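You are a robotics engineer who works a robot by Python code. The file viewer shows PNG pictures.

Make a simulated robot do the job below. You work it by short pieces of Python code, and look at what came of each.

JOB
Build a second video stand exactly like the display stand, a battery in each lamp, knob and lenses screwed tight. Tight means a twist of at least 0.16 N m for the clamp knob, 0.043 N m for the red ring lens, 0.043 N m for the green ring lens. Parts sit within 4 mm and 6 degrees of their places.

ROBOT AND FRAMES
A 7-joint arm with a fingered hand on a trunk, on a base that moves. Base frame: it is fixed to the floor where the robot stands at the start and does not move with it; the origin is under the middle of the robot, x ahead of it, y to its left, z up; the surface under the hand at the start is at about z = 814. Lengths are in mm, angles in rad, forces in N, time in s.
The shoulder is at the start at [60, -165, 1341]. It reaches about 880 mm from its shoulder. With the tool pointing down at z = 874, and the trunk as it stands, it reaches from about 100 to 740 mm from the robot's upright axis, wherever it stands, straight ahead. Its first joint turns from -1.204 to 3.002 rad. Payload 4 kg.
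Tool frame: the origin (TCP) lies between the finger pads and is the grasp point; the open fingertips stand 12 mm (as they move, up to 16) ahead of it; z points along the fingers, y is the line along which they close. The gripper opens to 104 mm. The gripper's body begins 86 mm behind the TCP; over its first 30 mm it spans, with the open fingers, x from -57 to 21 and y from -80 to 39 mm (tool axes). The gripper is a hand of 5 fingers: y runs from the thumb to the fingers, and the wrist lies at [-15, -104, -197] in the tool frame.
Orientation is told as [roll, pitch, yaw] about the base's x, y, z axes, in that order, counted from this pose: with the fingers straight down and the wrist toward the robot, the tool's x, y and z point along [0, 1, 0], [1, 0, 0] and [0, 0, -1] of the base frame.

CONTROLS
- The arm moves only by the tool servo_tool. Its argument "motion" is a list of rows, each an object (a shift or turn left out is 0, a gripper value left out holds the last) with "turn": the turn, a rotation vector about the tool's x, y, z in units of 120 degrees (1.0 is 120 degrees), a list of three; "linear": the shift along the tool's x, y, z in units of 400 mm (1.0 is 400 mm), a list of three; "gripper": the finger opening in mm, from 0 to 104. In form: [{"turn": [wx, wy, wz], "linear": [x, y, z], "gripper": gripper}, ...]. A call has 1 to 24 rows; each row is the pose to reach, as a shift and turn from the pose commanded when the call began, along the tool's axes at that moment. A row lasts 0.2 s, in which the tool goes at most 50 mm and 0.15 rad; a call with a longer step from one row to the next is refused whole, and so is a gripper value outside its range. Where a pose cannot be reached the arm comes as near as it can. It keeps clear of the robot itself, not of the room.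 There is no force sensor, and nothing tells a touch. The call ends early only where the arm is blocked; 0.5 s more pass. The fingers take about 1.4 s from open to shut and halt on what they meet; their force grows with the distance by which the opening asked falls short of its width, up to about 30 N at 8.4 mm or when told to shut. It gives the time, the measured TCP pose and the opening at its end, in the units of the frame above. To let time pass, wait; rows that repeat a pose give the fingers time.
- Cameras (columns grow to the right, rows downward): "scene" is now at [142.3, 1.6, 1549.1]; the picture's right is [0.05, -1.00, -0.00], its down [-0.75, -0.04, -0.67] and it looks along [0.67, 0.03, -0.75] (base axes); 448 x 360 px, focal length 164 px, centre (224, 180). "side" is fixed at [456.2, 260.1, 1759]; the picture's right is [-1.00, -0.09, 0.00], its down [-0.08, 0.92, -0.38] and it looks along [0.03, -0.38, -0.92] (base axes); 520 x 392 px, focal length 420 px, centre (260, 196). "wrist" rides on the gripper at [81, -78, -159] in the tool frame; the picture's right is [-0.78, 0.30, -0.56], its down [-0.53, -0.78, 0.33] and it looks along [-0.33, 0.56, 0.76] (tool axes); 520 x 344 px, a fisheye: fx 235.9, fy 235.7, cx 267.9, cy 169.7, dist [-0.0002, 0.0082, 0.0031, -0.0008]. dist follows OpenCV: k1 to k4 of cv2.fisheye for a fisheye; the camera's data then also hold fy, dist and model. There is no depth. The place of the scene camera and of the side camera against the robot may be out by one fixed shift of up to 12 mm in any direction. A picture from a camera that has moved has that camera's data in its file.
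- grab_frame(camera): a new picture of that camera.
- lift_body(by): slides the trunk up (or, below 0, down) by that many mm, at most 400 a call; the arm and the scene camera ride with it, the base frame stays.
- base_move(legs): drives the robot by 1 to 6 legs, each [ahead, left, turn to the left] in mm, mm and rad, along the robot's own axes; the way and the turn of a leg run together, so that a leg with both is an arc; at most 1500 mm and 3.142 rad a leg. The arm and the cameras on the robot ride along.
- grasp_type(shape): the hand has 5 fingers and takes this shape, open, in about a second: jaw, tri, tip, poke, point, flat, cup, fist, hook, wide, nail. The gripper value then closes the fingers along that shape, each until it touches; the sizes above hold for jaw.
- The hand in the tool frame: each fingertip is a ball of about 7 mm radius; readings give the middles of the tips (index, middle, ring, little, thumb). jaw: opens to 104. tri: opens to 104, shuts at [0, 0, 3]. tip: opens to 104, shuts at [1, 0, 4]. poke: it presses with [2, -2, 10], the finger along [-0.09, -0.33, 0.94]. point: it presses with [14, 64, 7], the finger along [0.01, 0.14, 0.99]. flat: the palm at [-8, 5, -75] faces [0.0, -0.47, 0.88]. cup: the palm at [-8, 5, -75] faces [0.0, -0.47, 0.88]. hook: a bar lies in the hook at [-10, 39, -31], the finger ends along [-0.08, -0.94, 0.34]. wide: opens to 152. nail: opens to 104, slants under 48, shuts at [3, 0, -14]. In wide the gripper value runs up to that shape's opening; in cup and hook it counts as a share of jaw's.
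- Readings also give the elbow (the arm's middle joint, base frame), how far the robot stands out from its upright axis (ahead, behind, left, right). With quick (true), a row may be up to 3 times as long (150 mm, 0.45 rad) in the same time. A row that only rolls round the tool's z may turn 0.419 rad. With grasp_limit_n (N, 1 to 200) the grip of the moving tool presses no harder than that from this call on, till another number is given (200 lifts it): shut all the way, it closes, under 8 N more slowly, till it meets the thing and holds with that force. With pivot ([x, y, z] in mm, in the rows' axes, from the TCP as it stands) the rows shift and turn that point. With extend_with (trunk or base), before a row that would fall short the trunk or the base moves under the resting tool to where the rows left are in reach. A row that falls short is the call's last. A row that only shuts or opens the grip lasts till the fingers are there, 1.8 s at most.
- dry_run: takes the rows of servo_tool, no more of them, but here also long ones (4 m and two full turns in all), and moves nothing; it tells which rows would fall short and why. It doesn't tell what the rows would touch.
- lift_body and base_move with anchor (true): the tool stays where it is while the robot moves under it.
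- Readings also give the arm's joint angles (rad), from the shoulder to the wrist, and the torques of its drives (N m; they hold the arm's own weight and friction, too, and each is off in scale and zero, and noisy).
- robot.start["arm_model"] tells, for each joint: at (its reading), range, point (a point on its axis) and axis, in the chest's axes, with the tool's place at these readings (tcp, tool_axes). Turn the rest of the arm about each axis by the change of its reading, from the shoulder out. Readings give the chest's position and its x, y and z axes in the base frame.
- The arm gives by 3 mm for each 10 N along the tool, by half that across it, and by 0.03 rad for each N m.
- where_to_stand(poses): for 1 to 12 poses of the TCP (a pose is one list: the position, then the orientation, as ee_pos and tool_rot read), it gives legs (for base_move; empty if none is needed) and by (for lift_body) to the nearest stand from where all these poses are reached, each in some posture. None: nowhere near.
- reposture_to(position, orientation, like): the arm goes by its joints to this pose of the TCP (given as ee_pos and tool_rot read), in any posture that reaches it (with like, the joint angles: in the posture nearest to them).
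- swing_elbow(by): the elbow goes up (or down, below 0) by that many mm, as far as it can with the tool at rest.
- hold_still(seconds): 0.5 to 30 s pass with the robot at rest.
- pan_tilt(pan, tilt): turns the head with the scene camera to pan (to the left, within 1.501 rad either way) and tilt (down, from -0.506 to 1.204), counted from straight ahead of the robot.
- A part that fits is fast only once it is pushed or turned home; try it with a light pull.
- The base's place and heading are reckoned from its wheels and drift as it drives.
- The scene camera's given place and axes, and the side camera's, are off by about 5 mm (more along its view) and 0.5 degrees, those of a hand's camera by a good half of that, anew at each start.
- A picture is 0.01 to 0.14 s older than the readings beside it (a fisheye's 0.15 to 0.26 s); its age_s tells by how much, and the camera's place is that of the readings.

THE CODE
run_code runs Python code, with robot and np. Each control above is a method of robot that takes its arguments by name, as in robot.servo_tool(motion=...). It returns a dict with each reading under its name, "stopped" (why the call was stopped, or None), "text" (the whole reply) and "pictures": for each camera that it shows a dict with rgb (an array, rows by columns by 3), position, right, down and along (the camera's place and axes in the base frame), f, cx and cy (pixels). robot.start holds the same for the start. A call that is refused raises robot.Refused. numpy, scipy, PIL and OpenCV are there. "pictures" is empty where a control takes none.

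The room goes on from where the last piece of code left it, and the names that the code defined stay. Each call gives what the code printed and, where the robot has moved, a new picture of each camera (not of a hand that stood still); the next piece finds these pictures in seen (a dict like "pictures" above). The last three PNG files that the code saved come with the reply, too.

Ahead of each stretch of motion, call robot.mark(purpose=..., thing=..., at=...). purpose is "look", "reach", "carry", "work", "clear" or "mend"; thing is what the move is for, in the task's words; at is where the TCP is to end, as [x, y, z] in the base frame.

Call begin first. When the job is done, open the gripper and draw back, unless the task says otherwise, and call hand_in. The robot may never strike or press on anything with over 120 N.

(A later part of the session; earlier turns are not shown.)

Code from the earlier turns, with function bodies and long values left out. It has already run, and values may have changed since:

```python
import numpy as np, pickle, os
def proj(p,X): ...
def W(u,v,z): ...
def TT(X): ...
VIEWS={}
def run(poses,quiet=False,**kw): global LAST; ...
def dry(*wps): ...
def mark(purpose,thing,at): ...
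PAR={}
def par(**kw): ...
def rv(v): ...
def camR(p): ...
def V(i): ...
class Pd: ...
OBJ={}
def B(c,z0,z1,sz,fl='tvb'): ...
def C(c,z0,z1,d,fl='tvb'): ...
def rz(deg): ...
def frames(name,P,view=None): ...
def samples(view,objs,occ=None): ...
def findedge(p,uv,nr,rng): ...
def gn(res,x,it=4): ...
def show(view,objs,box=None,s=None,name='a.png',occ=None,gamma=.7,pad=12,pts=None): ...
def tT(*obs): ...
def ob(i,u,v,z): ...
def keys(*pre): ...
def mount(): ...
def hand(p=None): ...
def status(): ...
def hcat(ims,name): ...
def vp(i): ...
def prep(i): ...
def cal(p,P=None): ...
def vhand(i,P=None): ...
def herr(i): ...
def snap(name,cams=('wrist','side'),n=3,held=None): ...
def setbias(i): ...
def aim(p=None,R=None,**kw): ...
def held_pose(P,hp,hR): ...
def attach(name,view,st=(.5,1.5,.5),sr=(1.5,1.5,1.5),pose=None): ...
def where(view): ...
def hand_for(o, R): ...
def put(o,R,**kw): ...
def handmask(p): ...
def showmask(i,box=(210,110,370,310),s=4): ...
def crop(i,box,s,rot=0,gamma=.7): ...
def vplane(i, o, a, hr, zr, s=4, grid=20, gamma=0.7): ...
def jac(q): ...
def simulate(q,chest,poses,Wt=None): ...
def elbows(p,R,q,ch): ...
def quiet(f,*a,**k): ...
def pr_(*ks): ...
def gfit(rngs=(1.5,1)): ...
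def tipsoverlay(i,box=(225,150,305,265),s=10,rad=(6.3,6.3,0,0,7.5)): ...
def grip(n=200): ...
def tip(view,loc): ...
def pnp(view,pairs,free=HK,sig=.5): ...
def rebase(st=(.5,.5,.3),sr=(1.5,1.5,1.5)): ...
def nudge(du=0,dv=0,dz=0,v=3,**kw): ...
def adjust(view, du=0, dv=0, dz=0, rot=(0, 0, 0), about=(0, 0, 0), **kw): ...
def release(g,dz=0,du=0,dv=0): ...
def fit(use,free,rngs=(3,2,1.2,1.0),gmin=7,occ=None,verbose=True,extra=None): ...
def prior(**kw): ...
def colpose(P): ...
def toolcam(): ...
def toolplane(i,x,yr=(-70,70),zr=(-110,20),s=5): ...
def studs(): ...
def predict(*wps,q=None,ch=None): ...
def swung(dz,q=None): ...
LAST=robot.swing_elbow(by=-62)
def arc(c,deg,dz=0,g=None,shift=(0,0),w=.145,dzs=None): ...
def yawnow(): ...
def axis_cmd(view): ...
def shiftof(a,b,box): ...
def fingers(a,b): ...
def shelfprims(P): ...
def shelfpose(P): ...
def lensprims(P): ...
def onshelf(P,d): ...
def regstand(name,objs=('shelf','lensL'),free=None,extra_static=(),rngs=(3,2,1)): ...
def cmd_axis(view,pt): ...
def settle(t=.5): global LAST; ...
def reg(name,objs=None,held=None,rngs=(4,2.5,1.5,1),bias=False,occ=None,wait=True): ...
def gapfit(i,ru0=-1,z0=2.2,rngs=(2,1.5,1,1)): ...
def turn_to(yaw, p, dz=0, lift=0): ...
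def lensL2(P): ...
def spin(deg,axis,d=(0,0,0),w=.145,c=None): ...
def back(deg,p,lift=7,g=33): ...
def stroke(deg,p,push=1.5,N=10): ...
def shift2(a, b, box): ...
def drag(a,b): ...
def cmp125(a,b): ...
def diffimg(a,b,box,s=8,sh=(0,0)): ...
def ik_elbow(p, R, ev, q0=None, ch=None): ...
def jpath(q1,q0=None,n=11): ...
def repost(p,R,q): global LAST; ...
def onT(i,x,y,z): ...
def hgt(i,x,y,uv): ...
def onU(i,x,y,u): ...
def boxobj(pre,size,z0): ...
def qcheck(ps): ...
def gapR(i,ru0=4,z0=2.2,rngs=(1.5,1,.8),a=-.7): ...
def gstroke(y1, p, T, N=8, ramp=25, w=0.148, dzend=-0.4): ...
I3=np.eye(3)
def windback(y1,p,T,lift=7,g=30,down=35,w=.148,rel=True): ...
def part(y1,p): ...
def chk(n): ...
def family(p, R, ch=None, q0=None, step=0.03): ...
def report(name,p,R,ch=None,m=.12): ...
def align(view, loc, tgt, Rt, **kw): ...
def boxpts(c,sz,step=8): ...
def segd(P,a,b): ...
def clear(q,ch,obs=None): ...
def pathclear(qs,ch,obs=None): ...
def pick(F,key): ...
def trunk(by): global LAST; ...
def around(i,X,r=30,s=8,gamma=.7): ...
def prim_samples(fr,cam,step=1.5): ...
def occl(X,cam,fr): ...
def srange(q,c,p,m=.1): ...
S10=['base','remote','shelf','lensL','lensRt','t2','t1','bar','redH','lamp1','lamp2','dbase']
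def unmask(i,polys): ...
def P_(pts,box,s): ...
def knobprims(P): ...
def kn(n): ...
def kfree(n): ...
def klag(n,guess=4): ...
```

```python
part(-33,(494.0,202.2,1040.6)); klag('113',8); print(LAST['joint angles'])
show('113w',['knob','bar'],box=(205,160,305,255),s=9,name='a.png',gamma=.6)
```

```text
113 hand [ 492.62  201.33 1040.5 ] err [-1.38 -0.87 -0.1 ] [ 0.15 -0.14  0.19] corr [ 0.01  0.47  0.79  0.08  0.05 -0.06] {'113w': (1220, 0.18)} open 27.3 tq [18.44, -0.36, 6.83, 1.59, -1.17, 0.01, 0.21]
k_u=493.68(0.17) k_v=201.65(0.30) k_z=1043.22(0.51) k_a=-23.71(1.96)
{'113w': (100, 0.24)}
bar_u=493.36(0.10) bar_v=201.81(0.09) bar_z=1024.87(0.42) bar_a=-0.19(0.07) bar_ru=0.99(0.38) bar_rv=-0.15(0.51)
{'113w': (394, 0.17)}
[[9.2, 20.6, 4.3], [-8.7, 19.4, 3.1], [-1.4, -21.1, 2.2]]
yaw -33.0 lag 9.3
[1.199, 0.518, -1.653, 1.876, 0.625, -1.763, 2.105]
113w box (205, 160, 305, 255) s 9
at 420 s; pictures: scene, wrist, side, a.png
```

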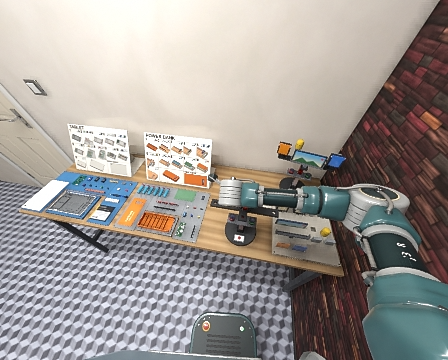

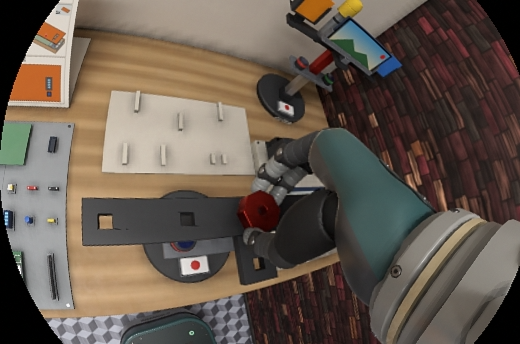

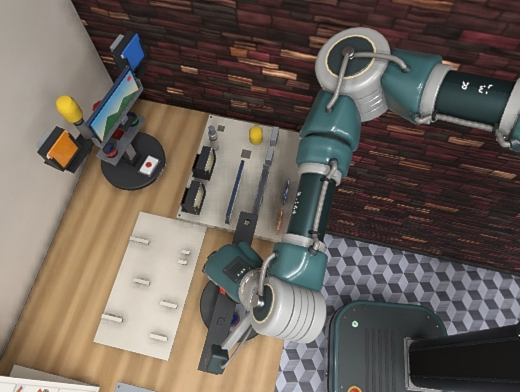

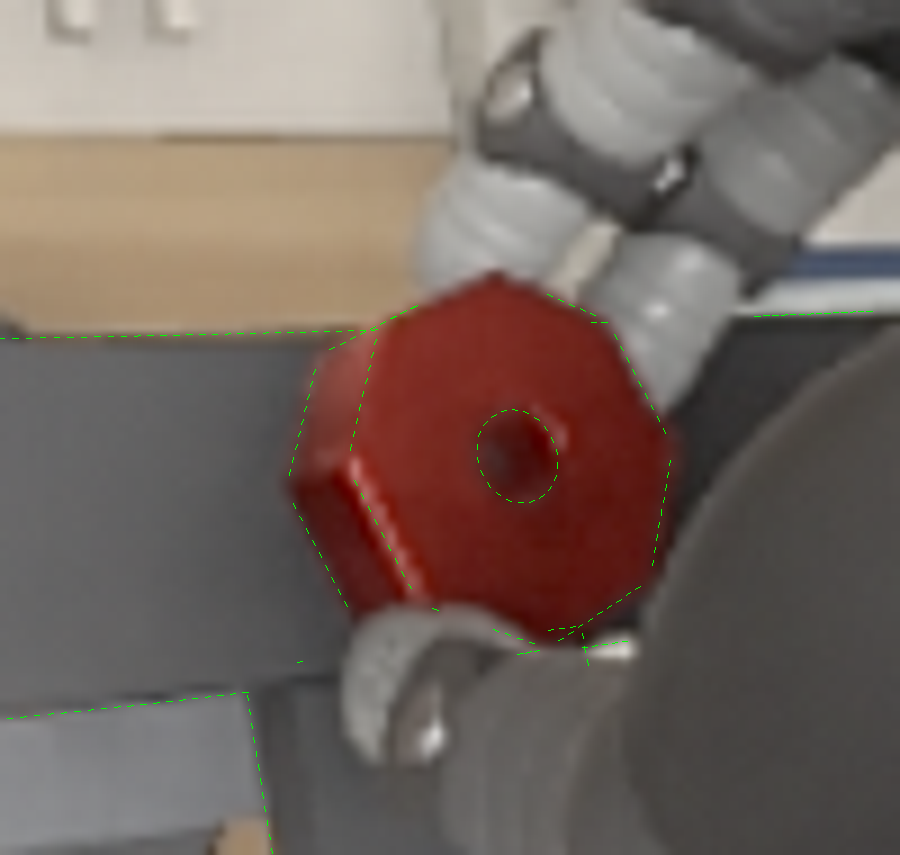

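```python
windback(201.3,(492.3,202.3,1041.2),I3,lift=0,g=43)
gstroke(70,[(492.4,202.3,1041.1),(492.8,202.6,1040.7)],I3,N=20)
klag('114',6)
show('114w',['knob','bar'],box=(205,160,305,255),s=9,name='a.png',gamma=.6)
```

```text
[[8.2, 20.8, 2.7], [-9.4, 20.2, 3.3], [0.2, -20.8, 2.7]] -> [[8.9, 21.5, 4.4], [-9.7, 19.9, 3.8], [0.2, -20.8, 2.7]]
114 hand [ 493.67  200.44 1041.69] err [ 0.87 -2.16  0.99] [0.32 0.21 0.13] corr [-0.82  0.17  0.08  0.11  0.06  0.  ] {'114w': (1191, 0.23)} open 25.9 tq [15.23, -1.34, 4.63, 1.42, 0.45, 0.32, 0.15]
k_u=493.49(0.27) k_v=201.64(0.18) k_z=1043.06(0.48) k_a=73.92(1.65)
{'114w': (101, 0.16)}
bar_u=493.39(0.18) bar_v=201.83(0.20) bar_z=1025.24(0.40) bar_a=-0.32(0.09) bar_ru=0.13(0.15) bar_rv=0.24(0.47)
{'114w': (482, 0.19)}
[[8.9, 21.5, 4.4], [-9.7, 19.9, 3.8], [0.2, -20.8, 2.7]]
yaw 70.0 lag 3.9
114w box (205, 160, 305, 255) s 9
at 434 s; pictures: scene, wrist, side, a.png
```

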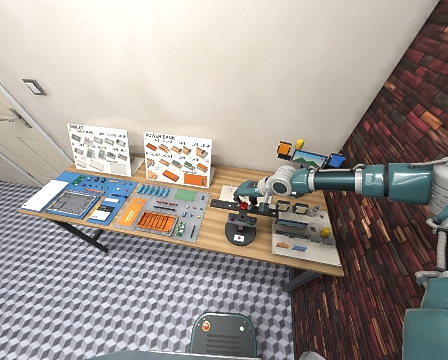

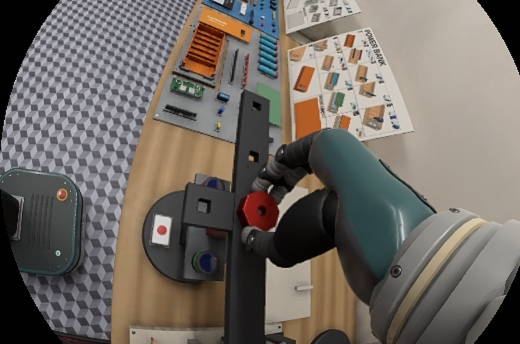

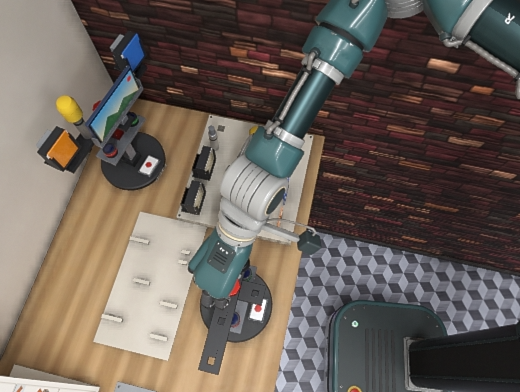

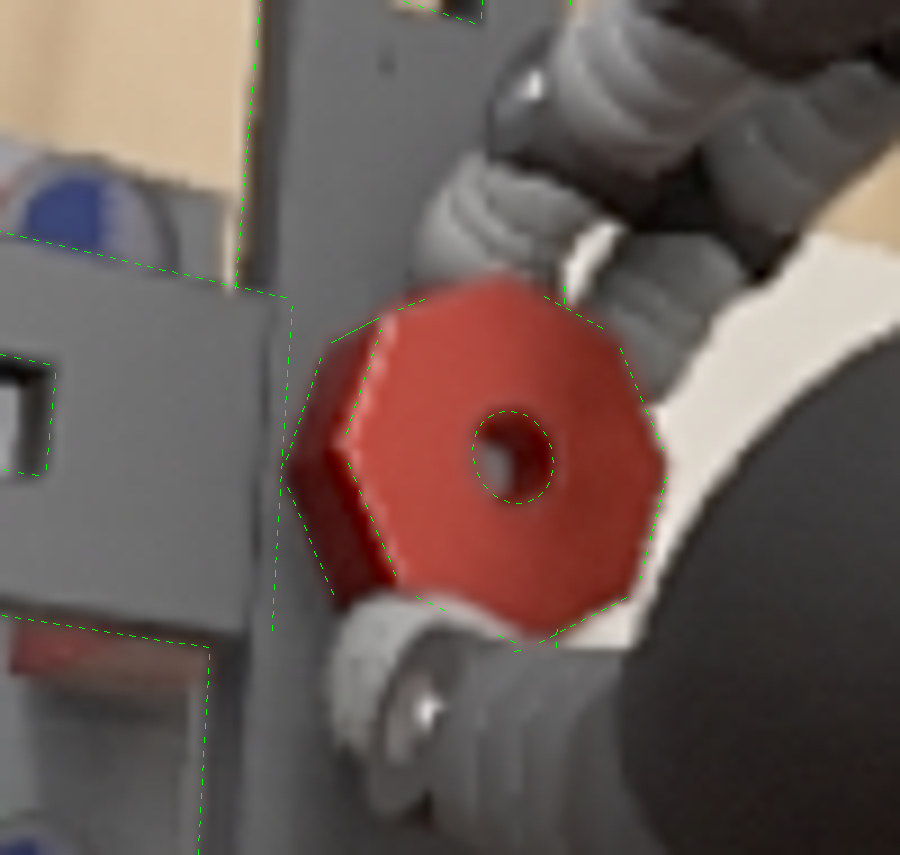

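```python
part(30,(493.3,202.7,1040.7)); klag('115',6)
show('115w',['knob','bar'],box=(205,160,305,255),s=9,name='a.png',gamma=.6)
```

```text
115 hand [ 493.56  200.73 1041.19] err [ 0.26 -1.97  0.49] [ 0.35 -0.1  -0.16] corr [-0.64  0.19  0.13  0.03 -0.05  0.01] {'115w': (1265, 0.16)} open 26.0 tq [14.96, -0.84, 6.21, 2.29, -0.2, 0.78, 0.13]
k_u=493.66(0.30) k_v=201.89(0.13) k_z=1042.92(0.48) k_a=33.61(1.74)
{'115w': (101, 0.22)}
bar_u=493.41(0.11) bar_v=201.90(0.08) bar_z=1025.24(0.17) bar_a=-0.36(0.06) bar_ru=-0.12(0.09) bar_rv=0.52(0.38)
{'115w': (537, 0.12)}
[[7.7, 22.3, 4.5], [-9.7, 18.9, 3.4], [1.8, -21.0, 3.3]]
yaw 30.0 lag 3.6
115w box (205, 160, 305, 255) s 9
at 437 s; pictures: scene, wrist, side, a.png
```

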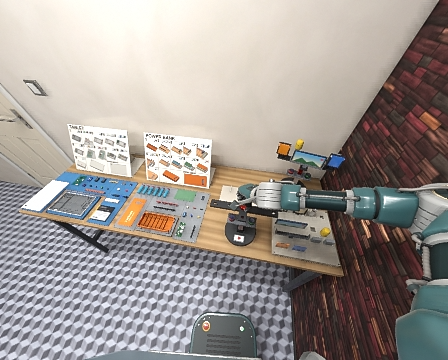

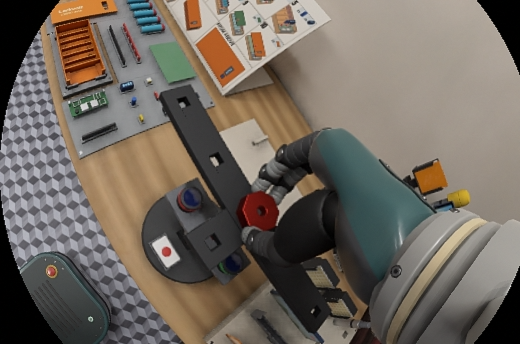

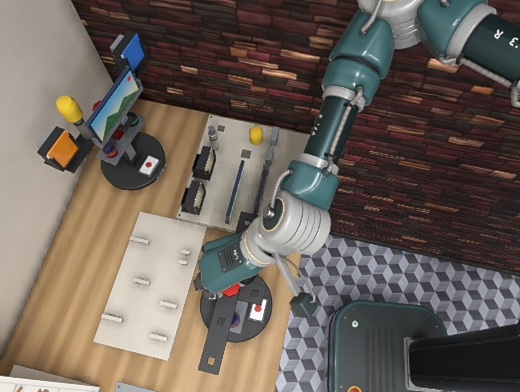

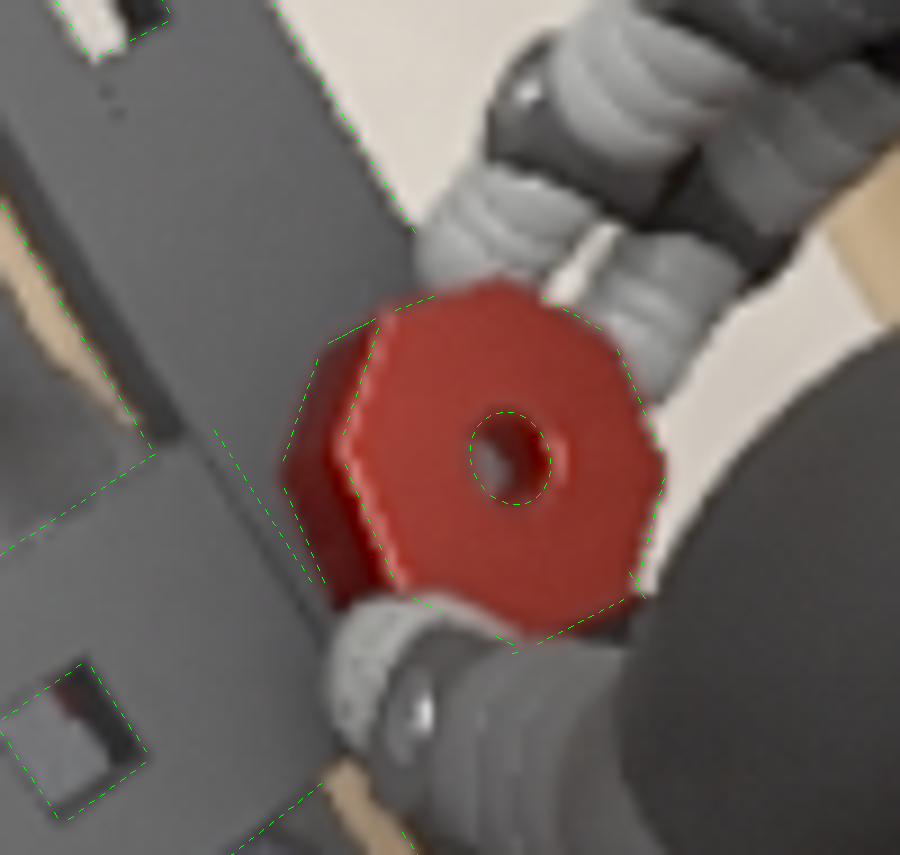

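```python
part(-5,(493.8,202.7,1040.6)); klag('116',8)
show('116w',['knob','bar'],box=(205,160,305,255),s=9,name='a.png',gamma=.6)
```

```text
116 hand [ 493.03  200.88 1040.94] err [-0.77 -1.82  0.34] [ 0.19 -0.17  0.02] corr [-0.75  0.79  0.06  0.09 -0.02  0.01] {'116w': (1103, 0.14)} open 25.9 tq [15.99, -0.58, 6.18, 1.68, -0.7, 0.52, 0.15]
k_u=493.66(0.23) k_v=201.72(0.23) k_z=1042.74(0.49) k_a=-0.95(1.67)
{'116w': (99, 0.18)}
bar_u=493.59(0.11) bar_v=201.76(0.10) bar_z=1024.81(0.36) bar_a=-0.21(0.11) bar_ru=0.21(0.32) bar_rv=0.22(0.42)
{'116w': (414, 0.13)}
[[7.6, 19.9, 4.5], [-9.7, 18.9, 3.4], [-0.7, -20.8, 3.6]]
yaw -5.0 lag 4.1
116w box (205, 160, 305, 255) s 9
at 439 s; pictures: scene, wrist, side, a.png
```

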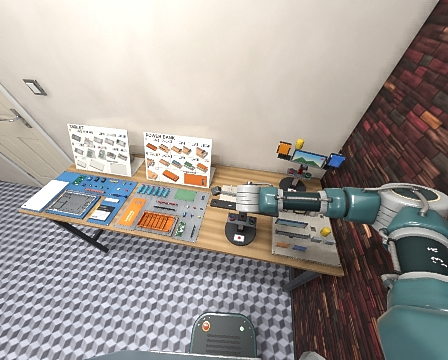

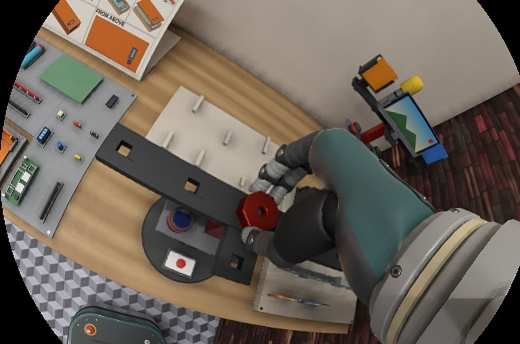

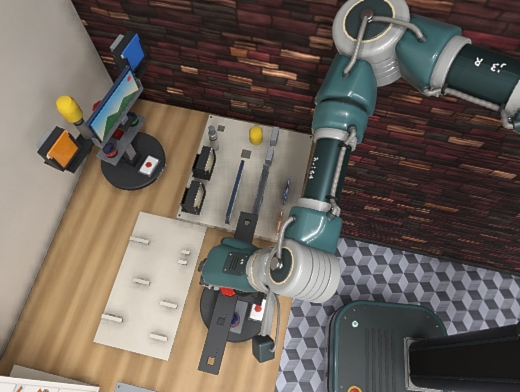

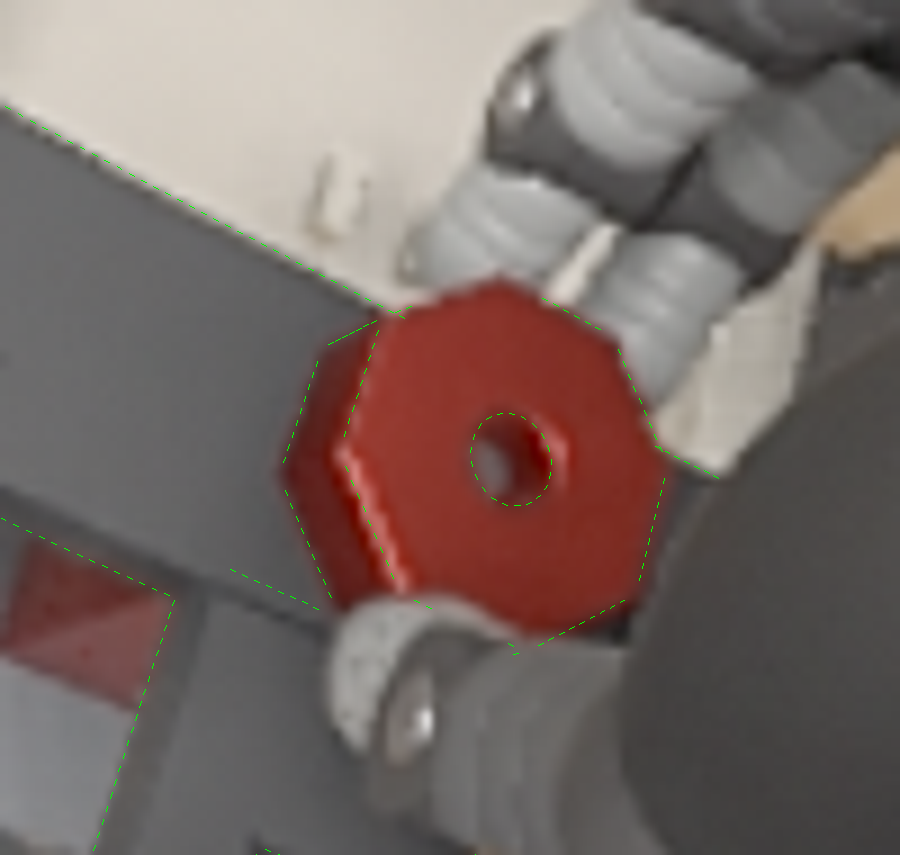

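```python
print(LAST['joint angles']); ps=turn_to(-42,(494.3,202.4,1040.4)); qcheck(ps); run(ps,quiet=True); klag('117',8)
show('117w',['knob','bar'],box=(205,160,305,255),s=9,name='a.png',gamma=.6)
```

```text
[1.269, 0.66, -1.749, 1.99, 0.538, -1.422, 1.749]
margins [1.71 0.87 0.83 0.55 2.19 0.17 0.8 ] elbow v -106.0
117 hand [ 492.78  201.39 1040.96] err [-1.52 -1.01  0.56] [-0.19 -0.1   0.05] corr [-0.26 -0.28 -0.17  0.05 -0.02 -0.01] {'117w': (1210, 0.18)} open 25.9 tq [17.07, -0.25, 5.73, 1.39, -0.73, 0.05, 0.16]
k_u=493.77(0.15) k_v=201.72(0.31) k_z=1042.84(0.51) k_a=-37.95(1.96)
{'117w': (93, 0.23)}
bar_u=493.52(0.11) bar_v=201.75(0.10) bar_z=1024.88(0.50) bar_a=-0.24(0.07) bar_ru=0.56(0.44) bar_rv=0.12(0.62)
{'117w': (369, 0.23)}
[[7.6, 19.9, 4.5], [-9.7, 18.9, 3.4], [-0.7, -20.8, 3.6]]
yaw -42.0 lag 4.1
117w box (205, 160, 305, 255) s 9
at 441 s; pictures: scene, wrist, side, a.png
```

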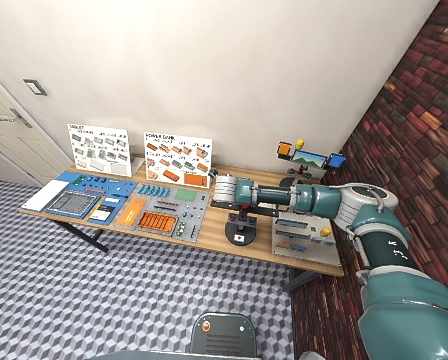

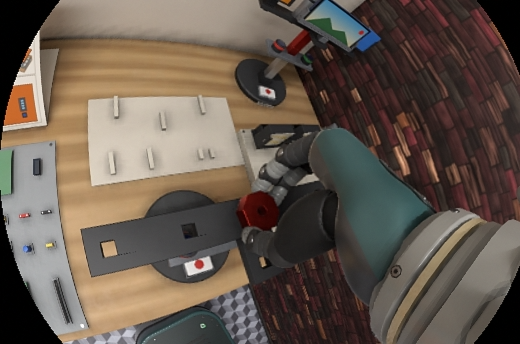

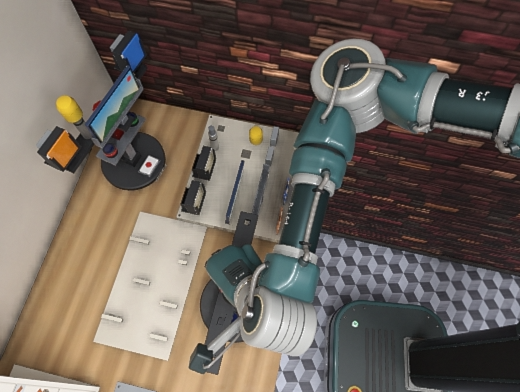

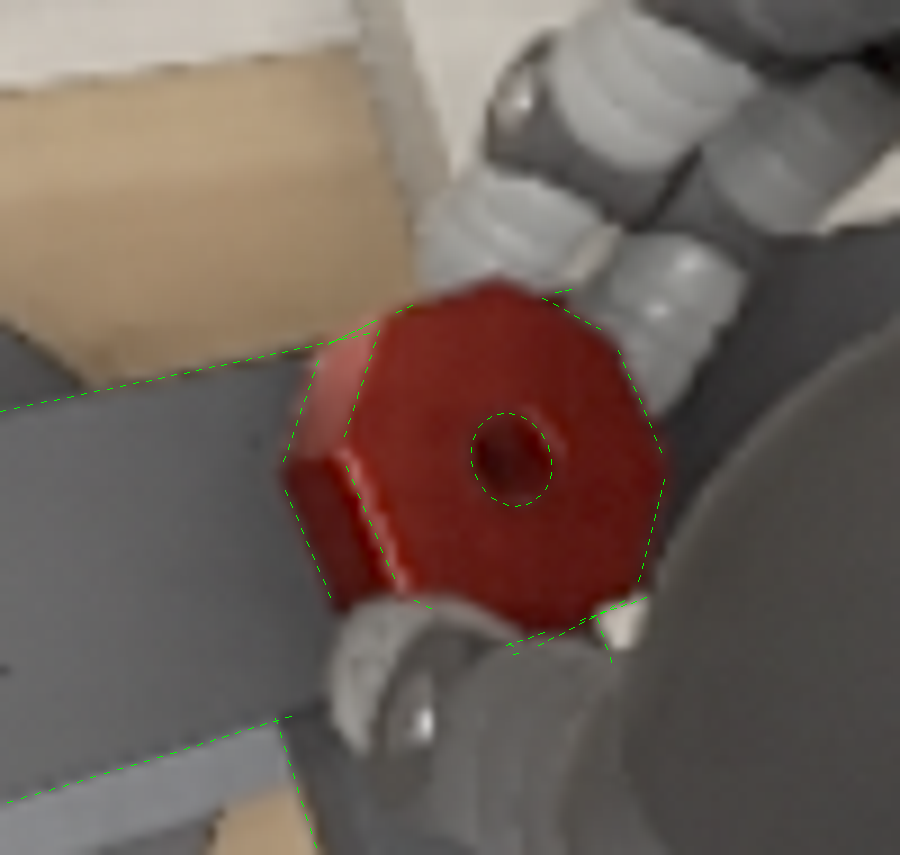

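```python
windback(187,(492.3,202.3,1040.6),I3,lift=0,g=43)
gstroke(105,[(492.3,202.3,1040.6),(492.5,202.9,1040.3)],I3,N=20)
klag('118',6)
show('118w',['knob','bar'],box=(205,160,305,255),s=9,name='a.png',gamma=.6)
```

```text
[[8.8, 19.6, 3.1], [-8.3, 20.3, 3.1], [0.3, -22.3, 2.8]] -> [[8.4, 19.0, 4.3], [-8.3, 20.3, 3.1], [0.3, -22.3, 2.8]]
118 hand [ 493.08  201.63 1039.86] err [ 0.58 -1.27 -0.44] [ 0.03  0.11 -0.  ] corr [-0.58  0.34  0.48 -0.11  0.05  0.03] {'118w': (957, 0.16)} open 24.6 tq [18.81, -0.2, 7.43, 1.19, 0.99, 0.55, 0.11]
k_u=493.40(0.18) k_v=201.58(0.27) k_z=1042.67(0.47) k_a=104.62(1.81)
{'118w': (97, 0.19)}
bar_u=493.67(0.09) bar_v=201.75(0.13) bar_z=1024.51(0.30) bar_a=-0.53(0.09) bar_ru=-0.39(0.33) bar_rv=0.46(0.46)
{'118w': (372, 0.1)}
[[8.4, 19.0, 4.3], [-8.3, 20.3, 3.1], [1.1, -22.2, 2.6]]
yaw 105.0 lag -0.4
118w box (205, 160, 305, 255) s 9
at 454 s; pictures: scene, wrist, side, a.png
```

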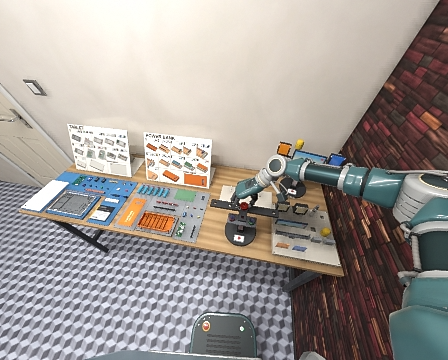

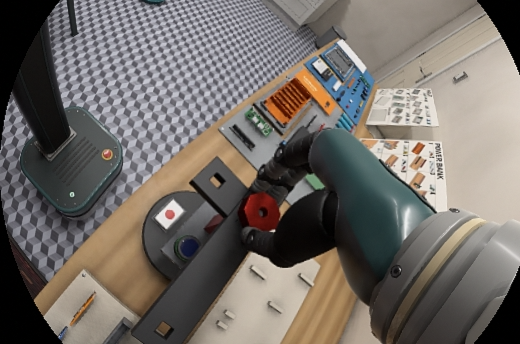

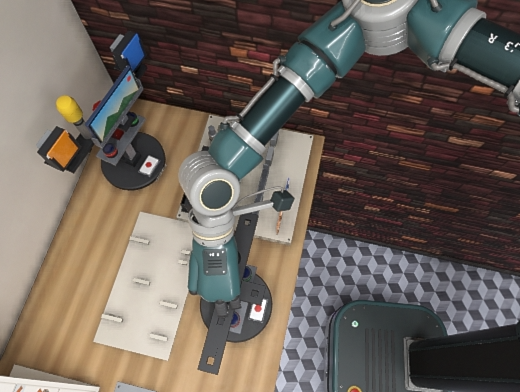

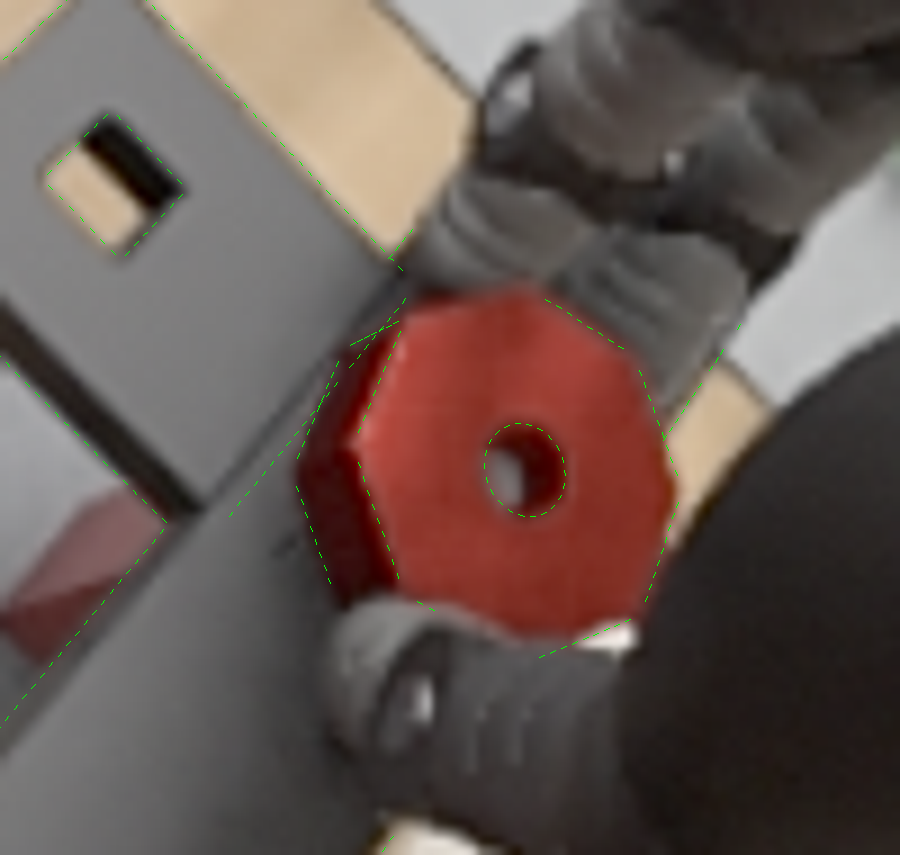

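```python
par(dk_z=(1042,2),dk_a=(0,25),dk_hd=(20,4))
OBJ['dknob']=lambda P:((P.d_u,P.d_v,P.dk_z),rz(P.dk_a),[('oct',(0,0),-P.k_T,0,(P.k_D,P.k_D),'tbv')])
for i in ['3w','4w','93w','95w','94w','9w','10w','8w','87w','90w']:
    c=V(i); X=W(835,-82.6,1035); d=c['position']-X; print(i,np.linalg.norm(d).round(),np.degrees(np.arcsin(d[2]/np.linalg.norm(d))).round(),proj(c,X))
a=np.degrees(np.arctan2(-82.6-281,835-651))
hcat([vplane('93w',(835.3,-82.6),a,(-35,35),(1000,1060),s=8,grid=10),vplane('95w',(835.3,-82.6),a,(-35,35),(1000,1060),s=8,grid=10),vplane('4w',(835.3,-82.6),np.degrees(np.arctan2(-82.6-192,835-614)),(-35,35),(1000,1060),s=8,grid=10)],'a.png')
```

```text
3w 382.0 -2.0 [[462.68 115.88]]
4w 358.0 -10.0 [[492.76  97.24]]
93w 407.0 -1.0 [[506.07 205.15]]
95w 408.0 -1.0 [[506.25 202.77]]
94w 412.0 -7.0 [[530.97 193.04]]
9w 334.0 17.0 [[322.54  48.69]]
10w 286.0 15.0 [[304.42  -2.21]]
8w 609.0 -0.0 [[451.52 104.96]]
87w 603.0 12.0 [[369.86 145.62]]
90w 599.0 9.0 [[381.51 145.61]]
at 454 s; pictures: a.png
```

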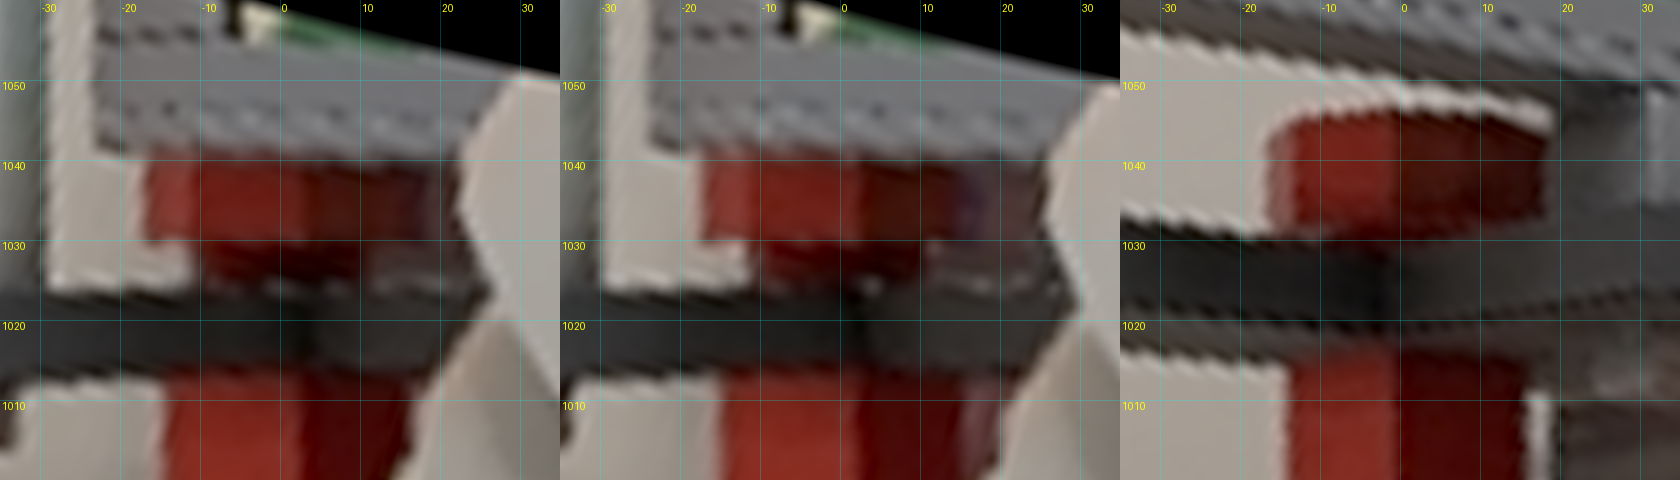

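```python
part(45,(493.2,203.0,1040.2)); klag('119',4)
show('119w',['knob','bar'],box=(205,160,305,255),s=9,name='a.png',gamma=.6)
```

```text
119 hand [ 493.29  201.51 1040.33] err [ 0.09 -1.49  0.13] [0.07 0.14 0.01] corr [-0.34 -0.19  0.37 -0.02 -0.02 -0.09] {'119w': (1339, 0.23)} open 24.4 tq [16.22, 0.72, 5.83, 1.06, -0.08, 0.4, 0.04]
k_u=493.63(0.30) k_v=201.59(0.12) k_z=1042.54(0.48) k_a=43.45(1.75)
{'119w': (97, 0.2)}
bar_u=493.61(0.12) bar_v=201.54(0.09) bar_z=1024.31(0.19) bar_a=-0.57(0.07) bar_ru=-0.12(0.10) bar_rv=0.34(0.39)
{'119w': (518, 0.14)}
[[8.4, 19.0, 4.3], [-8.3, 20.3, 3.1], [1.1, -22.2, 2.6]]
yaw 45.0 lag -1.6
119w box (205, 160, 305, 255) s 9
at 456 s; pictures: scene, wrist, side, a.png
```

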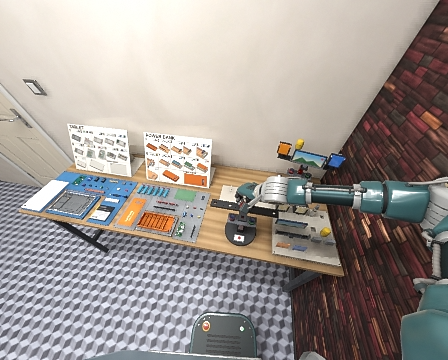

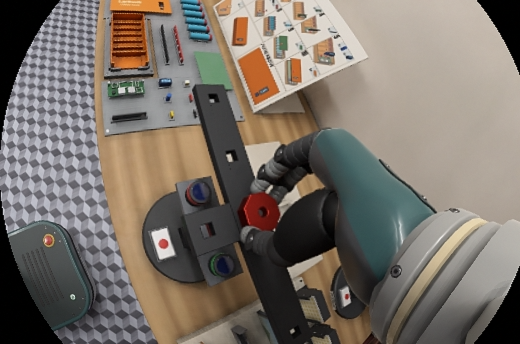

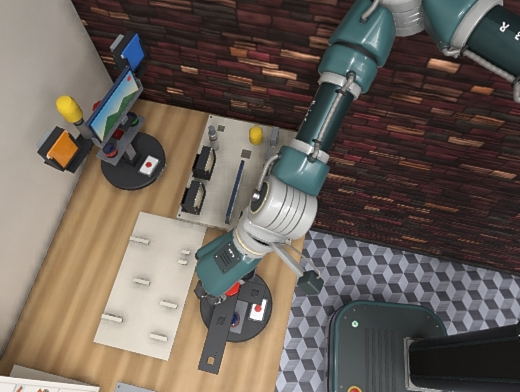

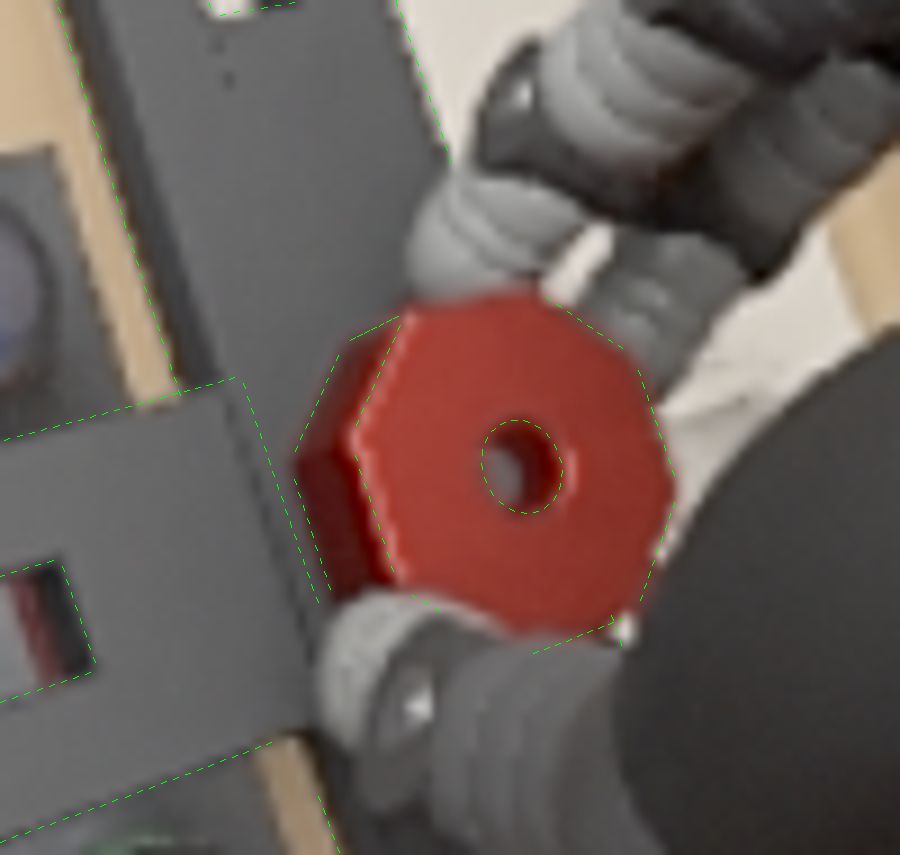

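```python
ps=turn_to(-40,(494.4,202.5,1040.0)); qcheck(ps); run(ps,quiet=True); klag('120',4)
show('120w',['knob','bar'],box=(205,160,305,255),s=9,name='a.png',gamma=.6)
```

```text
margins [1.55 0.88 0.64 0.52 2.13 0.19 0.82] elbow v -158.0
120 hand [ 494.47  202.46 1040.66] err [ 0.07 -0.04  0.66] [ 0.21 -0.06 -0.08] corr [-0.32  0.35  0.44  0.01  0.05 -0.06] {'120w': (1221, 0.21)} open 23.8 tq [16.38, 1.23, 5.34, 1.72, -0.32, -0.47, 0.06]
k_u=493.85(0.16) k_v=201.69(0.31) k_z=1042.90(0.50) k_a=-42.06(2.01)
{'120w': (90, 0.28)}
bar_u=493.59(0.10) bar_v=201.49(0.10) bar_z=1024.55(0.48) bar_a=-0.53(0.06) bar_ru=0.71(0.43) bar_rv=-0.10(0.60)
{'120w': (393, 0.22)}
[[8.4, 19.0, 4.3], [-8.3, 20.3, 3.1], [-0.2, -21.2, 3.6]]
yaw -40.0 lag -2.1
120w box (205, 160, 305, 255) s 9
at 460 s; pictures: scene, wrist, side, a.png
```

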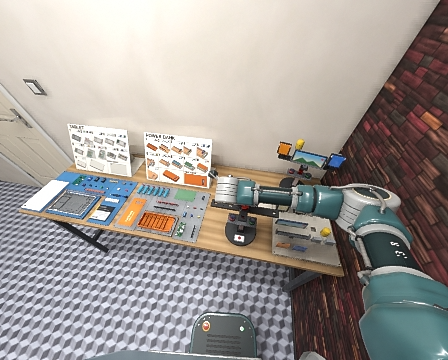

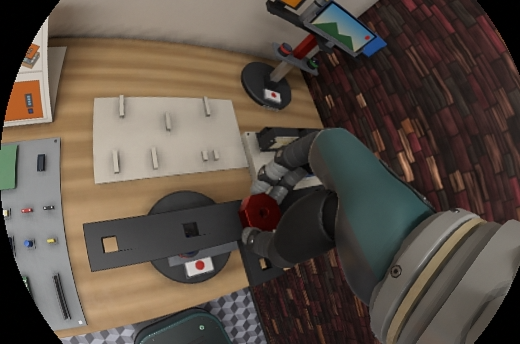

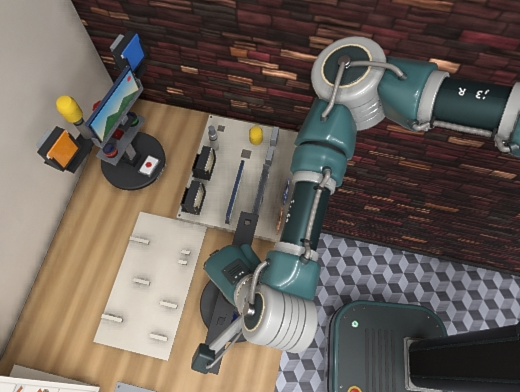

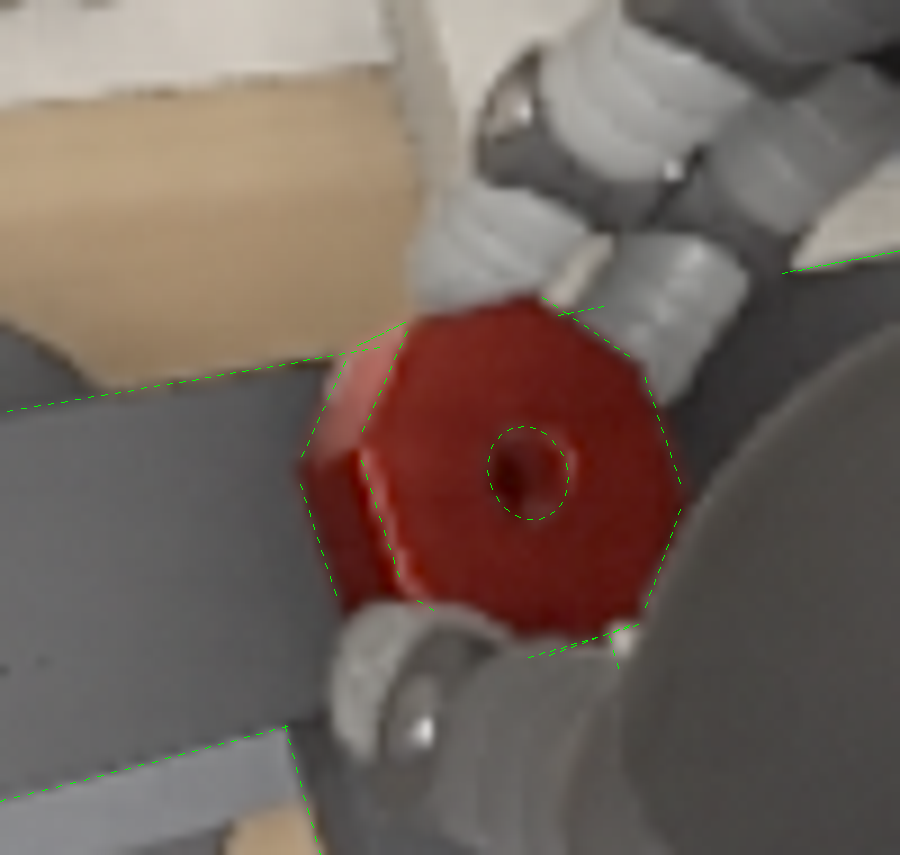

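```python
sv=dict(PAR)
turns={'106w':240,'107w':240,'108w':465,'109w':690,'110w':766,'111w':841,'112w':885,'113w':920,'114w':1048,'115w':1088,'116w':1123,'117w':1160,'118w':1243,'119w':1303,'120w':1388}
ang={'106w':-29.8,'107w':195,'108w':-25.4,'109w':-23.7,'110w':128.8,'111w':57,'112w':12.7,'113w':-23.7,'114w':73.9,'115w':33.6,'116w':-1,'117w':-38,'118w':104.6,'119w':43.4,'120w':-42}
res={}
for i,t in turns.items():
    VIEWS[i]['held']=None
    PAR.update(bar_u=493.5,bar_v=201.75,bar_z=1024.5,bar_a=-.35,bar_ru=0,bar_rv=0.2)
    par(k_a=(ang[i],5)); PAR.update(k_u=493.65,k_v=201.7,k_z=1045.5-t/450); prior(k_z=(1043.5,5))
    quiet(fit,{i:S10},vp(i)+['bar_a'],rngs=(1.5,1),occ=['knob'])
    quiet(fit,{i:['knob']},['k_z','k_a'],rngs=(1.5,1,.8),gmin=4)
    h=TT(vhand(i)[0]); print(i,t,round(PAR['k_z'],2),'hand z',h[2].round(2),'diff',(PAR['k_z']-h[2]).round(2),'cmd z',TT(VIEWS[i]['cmd']['p'])[2].round(1),round(PAR['bar_a'],2))
PAR.update({k:v for k,v in sv.items() if k.startswith('k_') or k.startswith('bar_')})
hcat([crop(i,(248,196,278,226),10,gamma=.5) for i in ['107w','111w','114w','118w','119w']],'a.png')
```

```text
106w 240 1046.13 hand z 1043.81 diff 2.32 cmd z 1042.9 -0.24
107w 240 1045.71 hand z 1043.63 diff 2.08 cmd z 1043.3 -0.37
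108w 465 1044.53 hand z 1042.57 diff 1.96 cmd z 1042.2 -0.2
109w 690 1043.94 hand z 1041.48 diff 2.46 cmd z 1041.3 -0.3
110w 766 1043.74 hand z 1040.58 diff 3.16 cmd z 1041.3 -0.26
111w 841 1042.92 hand z 1040.58 diff 2.34 cmd z 1041.0 -0.21
112w 885 1042.89 hand z 1040.45 diff 2.44 cmd z 1040.8 -0.33
113w 920 1043.27 hand z 1040.4 diff 2.88 cmd z 1040.6 -0.3
114w 1048 1042.3 hand z 1040.94 diff 1.36 cmd z 1040.7 -0.34
115w 1088 1042.22 hand z 1040.71 diff 1.51 cmd z 1040.7 -0.2
116w 1123 1042.3 hand z 1040.5 diff 1.79 cmd z 1040.6 -0.32
117w 1160 1042.52 hand z 1040.85 diff 1.67 cmd z 1040.4 -0.2
118w 1243 1041.99 hand z 1039.77 diff 2.23 cmd z 1040.3 -0.41
119w 1303 1042.38 hand z 1040.41 diff 1.97 cmd z 1040.2 -0.54
120w 1388 1042.71 hand z 1040.55 diff 2.16 cmd z 1040.0 -0.5
at 460 s; pictures: a.png
```

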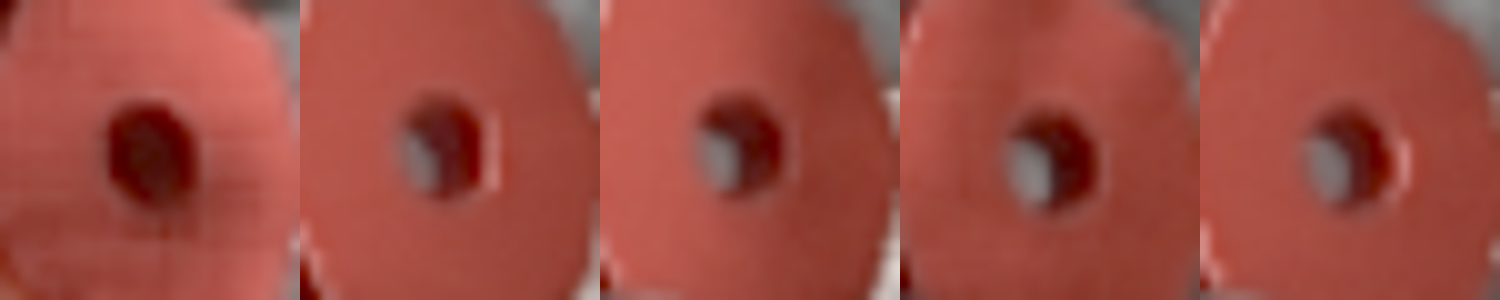

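```python
windback(138,(492.6,202.6,1040.4),I3,lift=0,g=43)
par(k_a=(138,10),k_z=(1042.3,2)); kfree('121')
gstroke(90,[(492.8,202.7,1040.4),(493.0,202.9,1040.3)],I3,N=20)
klag('122',4)
hcat([show(i,['knob'],box=(225,170,295,250),s=9,name=None,gamma=.6) for i in ['121w','122w']],'a.png')
```

```text
121 hand [ 494.13  200.45 1039.5 ] err [ 1.53 -2.15 -0.9 ] [-0.04  0.21  0.03] corr [-1.07 -0.02 -0.92 -0.06 -0.07 -0.08] {'121w': (868, 0.18)} open 41.3 tq [20.01, 0.27, 5.98, 0.59, 0.89, -0.04, 0.13]
k_u=493.60(0.12) k_v=201.56(0.31) k_z=1042.26(0.49) k_a=138.37(1.89)
{'121w': (123, 0.28)}
bar_u=493.60(0.09) bar_v=201.90(0.11) bar_z=1023.82(0.38) bar_a=-0.46(0.06) bar_ru=-0.83(0.38) bar_rv=0.28(0.52)
{'121w': (376, 0.25)}
[[9.8, 29.1, 4.2], [-7.9, 27.9, 3.9], [-0.4, -30.0, 2.9]]
[[9.7, 20.0, 3.9], [-9.1, 20.3, 3.6], [-0.2, -21.2, 2.6]] -> [[10.2, 18.6, 3.7], [-9.0, 19.8, 4.4], [-1.7, -21.6, 2.8]]
122 hand [ 492.95  201.48 1039.67] err [-0.05 -1.42 -0.63] [0.19 0.18 0.06] corr [-0.74  0.49  0.38  0.02 -0.02 -0.05] {'122w': (974, 0.21)} open 23.9 tq [19.7, -0.45, 8.7, 1.16, 0.9, 1.19, 0.15]
k_u=493.45(0.22) k_v=201.78(0.23) k_z=1042.03(0.46) k_a=96.81(1.64)
{'122w': (99, 0.16)}
bar_u=493.59(0.13) bar_v=201.72(0.25) bar_z=1024.03(0.36) bar_a=-0.46(0.08) bar_ru=-0.09(0.14) bar_rv=0.52(0.50)
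{'122w': (425, 0.11)}
[[10.2, 18.6, 3.7], [-9.0, 19.8, 4.4], [-1.7, -21.6, 2.8]]
yaw 90.0 lag 6.8
121w box (225, 170, 295, 250) s 9
122w box (225, 170, 295, 250) s 9
at 472 s; pictures: scene, wrist, side, a.png
```

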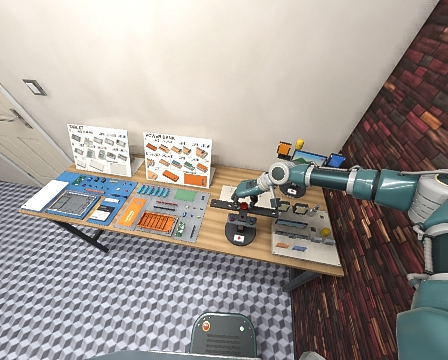

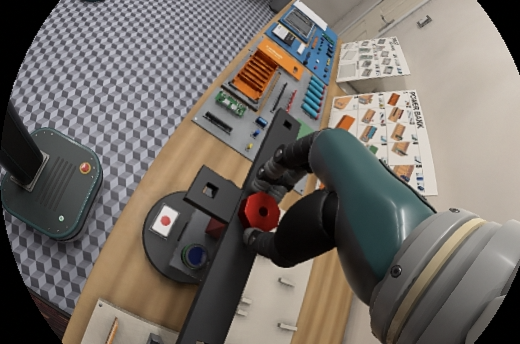

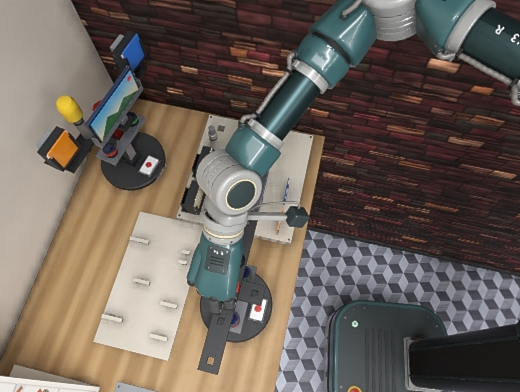

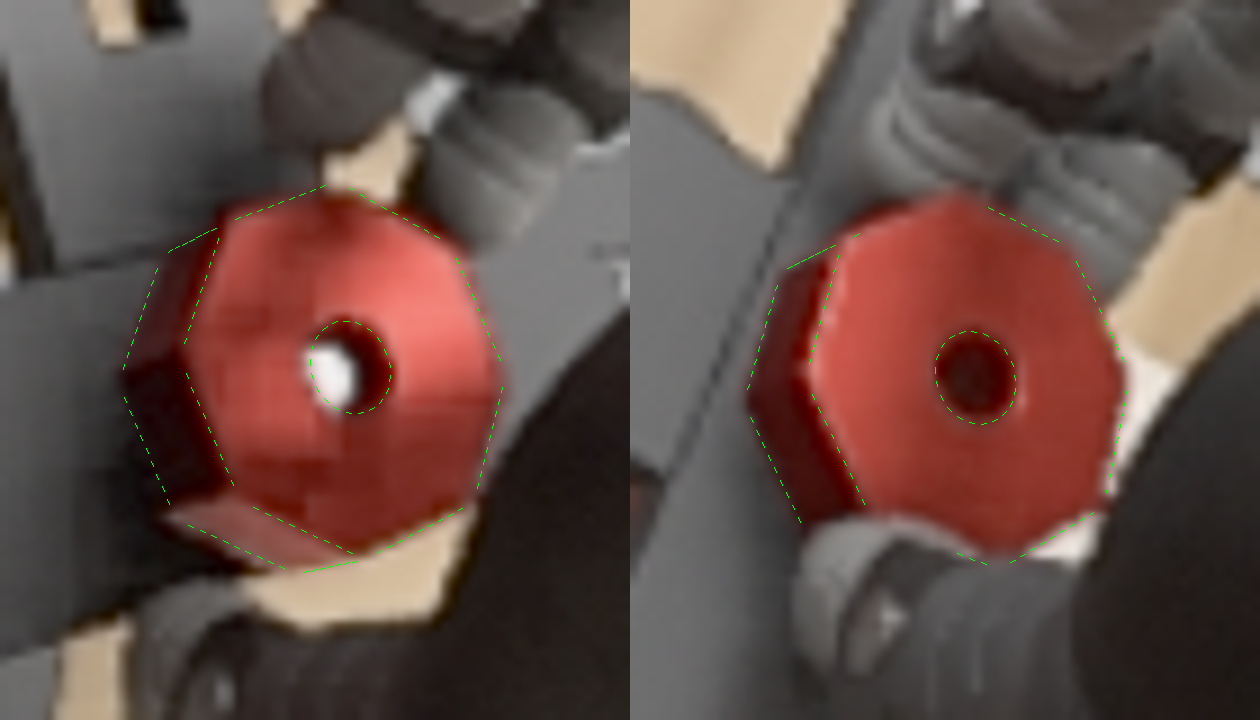

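```python
part(65,(493.2,202.9,1040.3)); klag('123',18)
hcat([show(i,['knob'],box=(225,170,295,250),s=9,name=None,gamma=.6) for i in ['122w','123w']],'a.png')
```

```text
123 hand [ 493.96  201.2  1039.96] err [ 0.76 -1.7  -0.34] [0.28 0.26 0.44] corr [-0.86  0.33  0.3   0.08  0.   -0.09] {'123w': (1236, 0.19)} open 22.1 tq [18.82, -1.68, 8.38, 1.31, 0.61, 1.57, 0.36]
k_u=493.55(0.28) k_v=201.91(0.15) k_z=1041.74(0.48) k_a=83.10(1.97)
{'123w': (107, 0.22)}
bar_u=493.54(0.19) bar_v=201.65(0.18) bar_z=1024.17(0.41) bar_a=-0.52(0.09) bar_ru=-0.07(0.15) bar_rv=0.87(0.47)
{'123w': (487, 0.19)}
[[8.9, 19.4, 3.9], [-7.8, 19.0, 3.4], [-2.8, -21.2, 3.0]]
yaw 65.0 lag 18.1
122w box (225, 170, 295, 250) s 9
123w box (225, 170, 295, 250) s 9
at 474 s; pictures: scene, wrist, side, a.png
```

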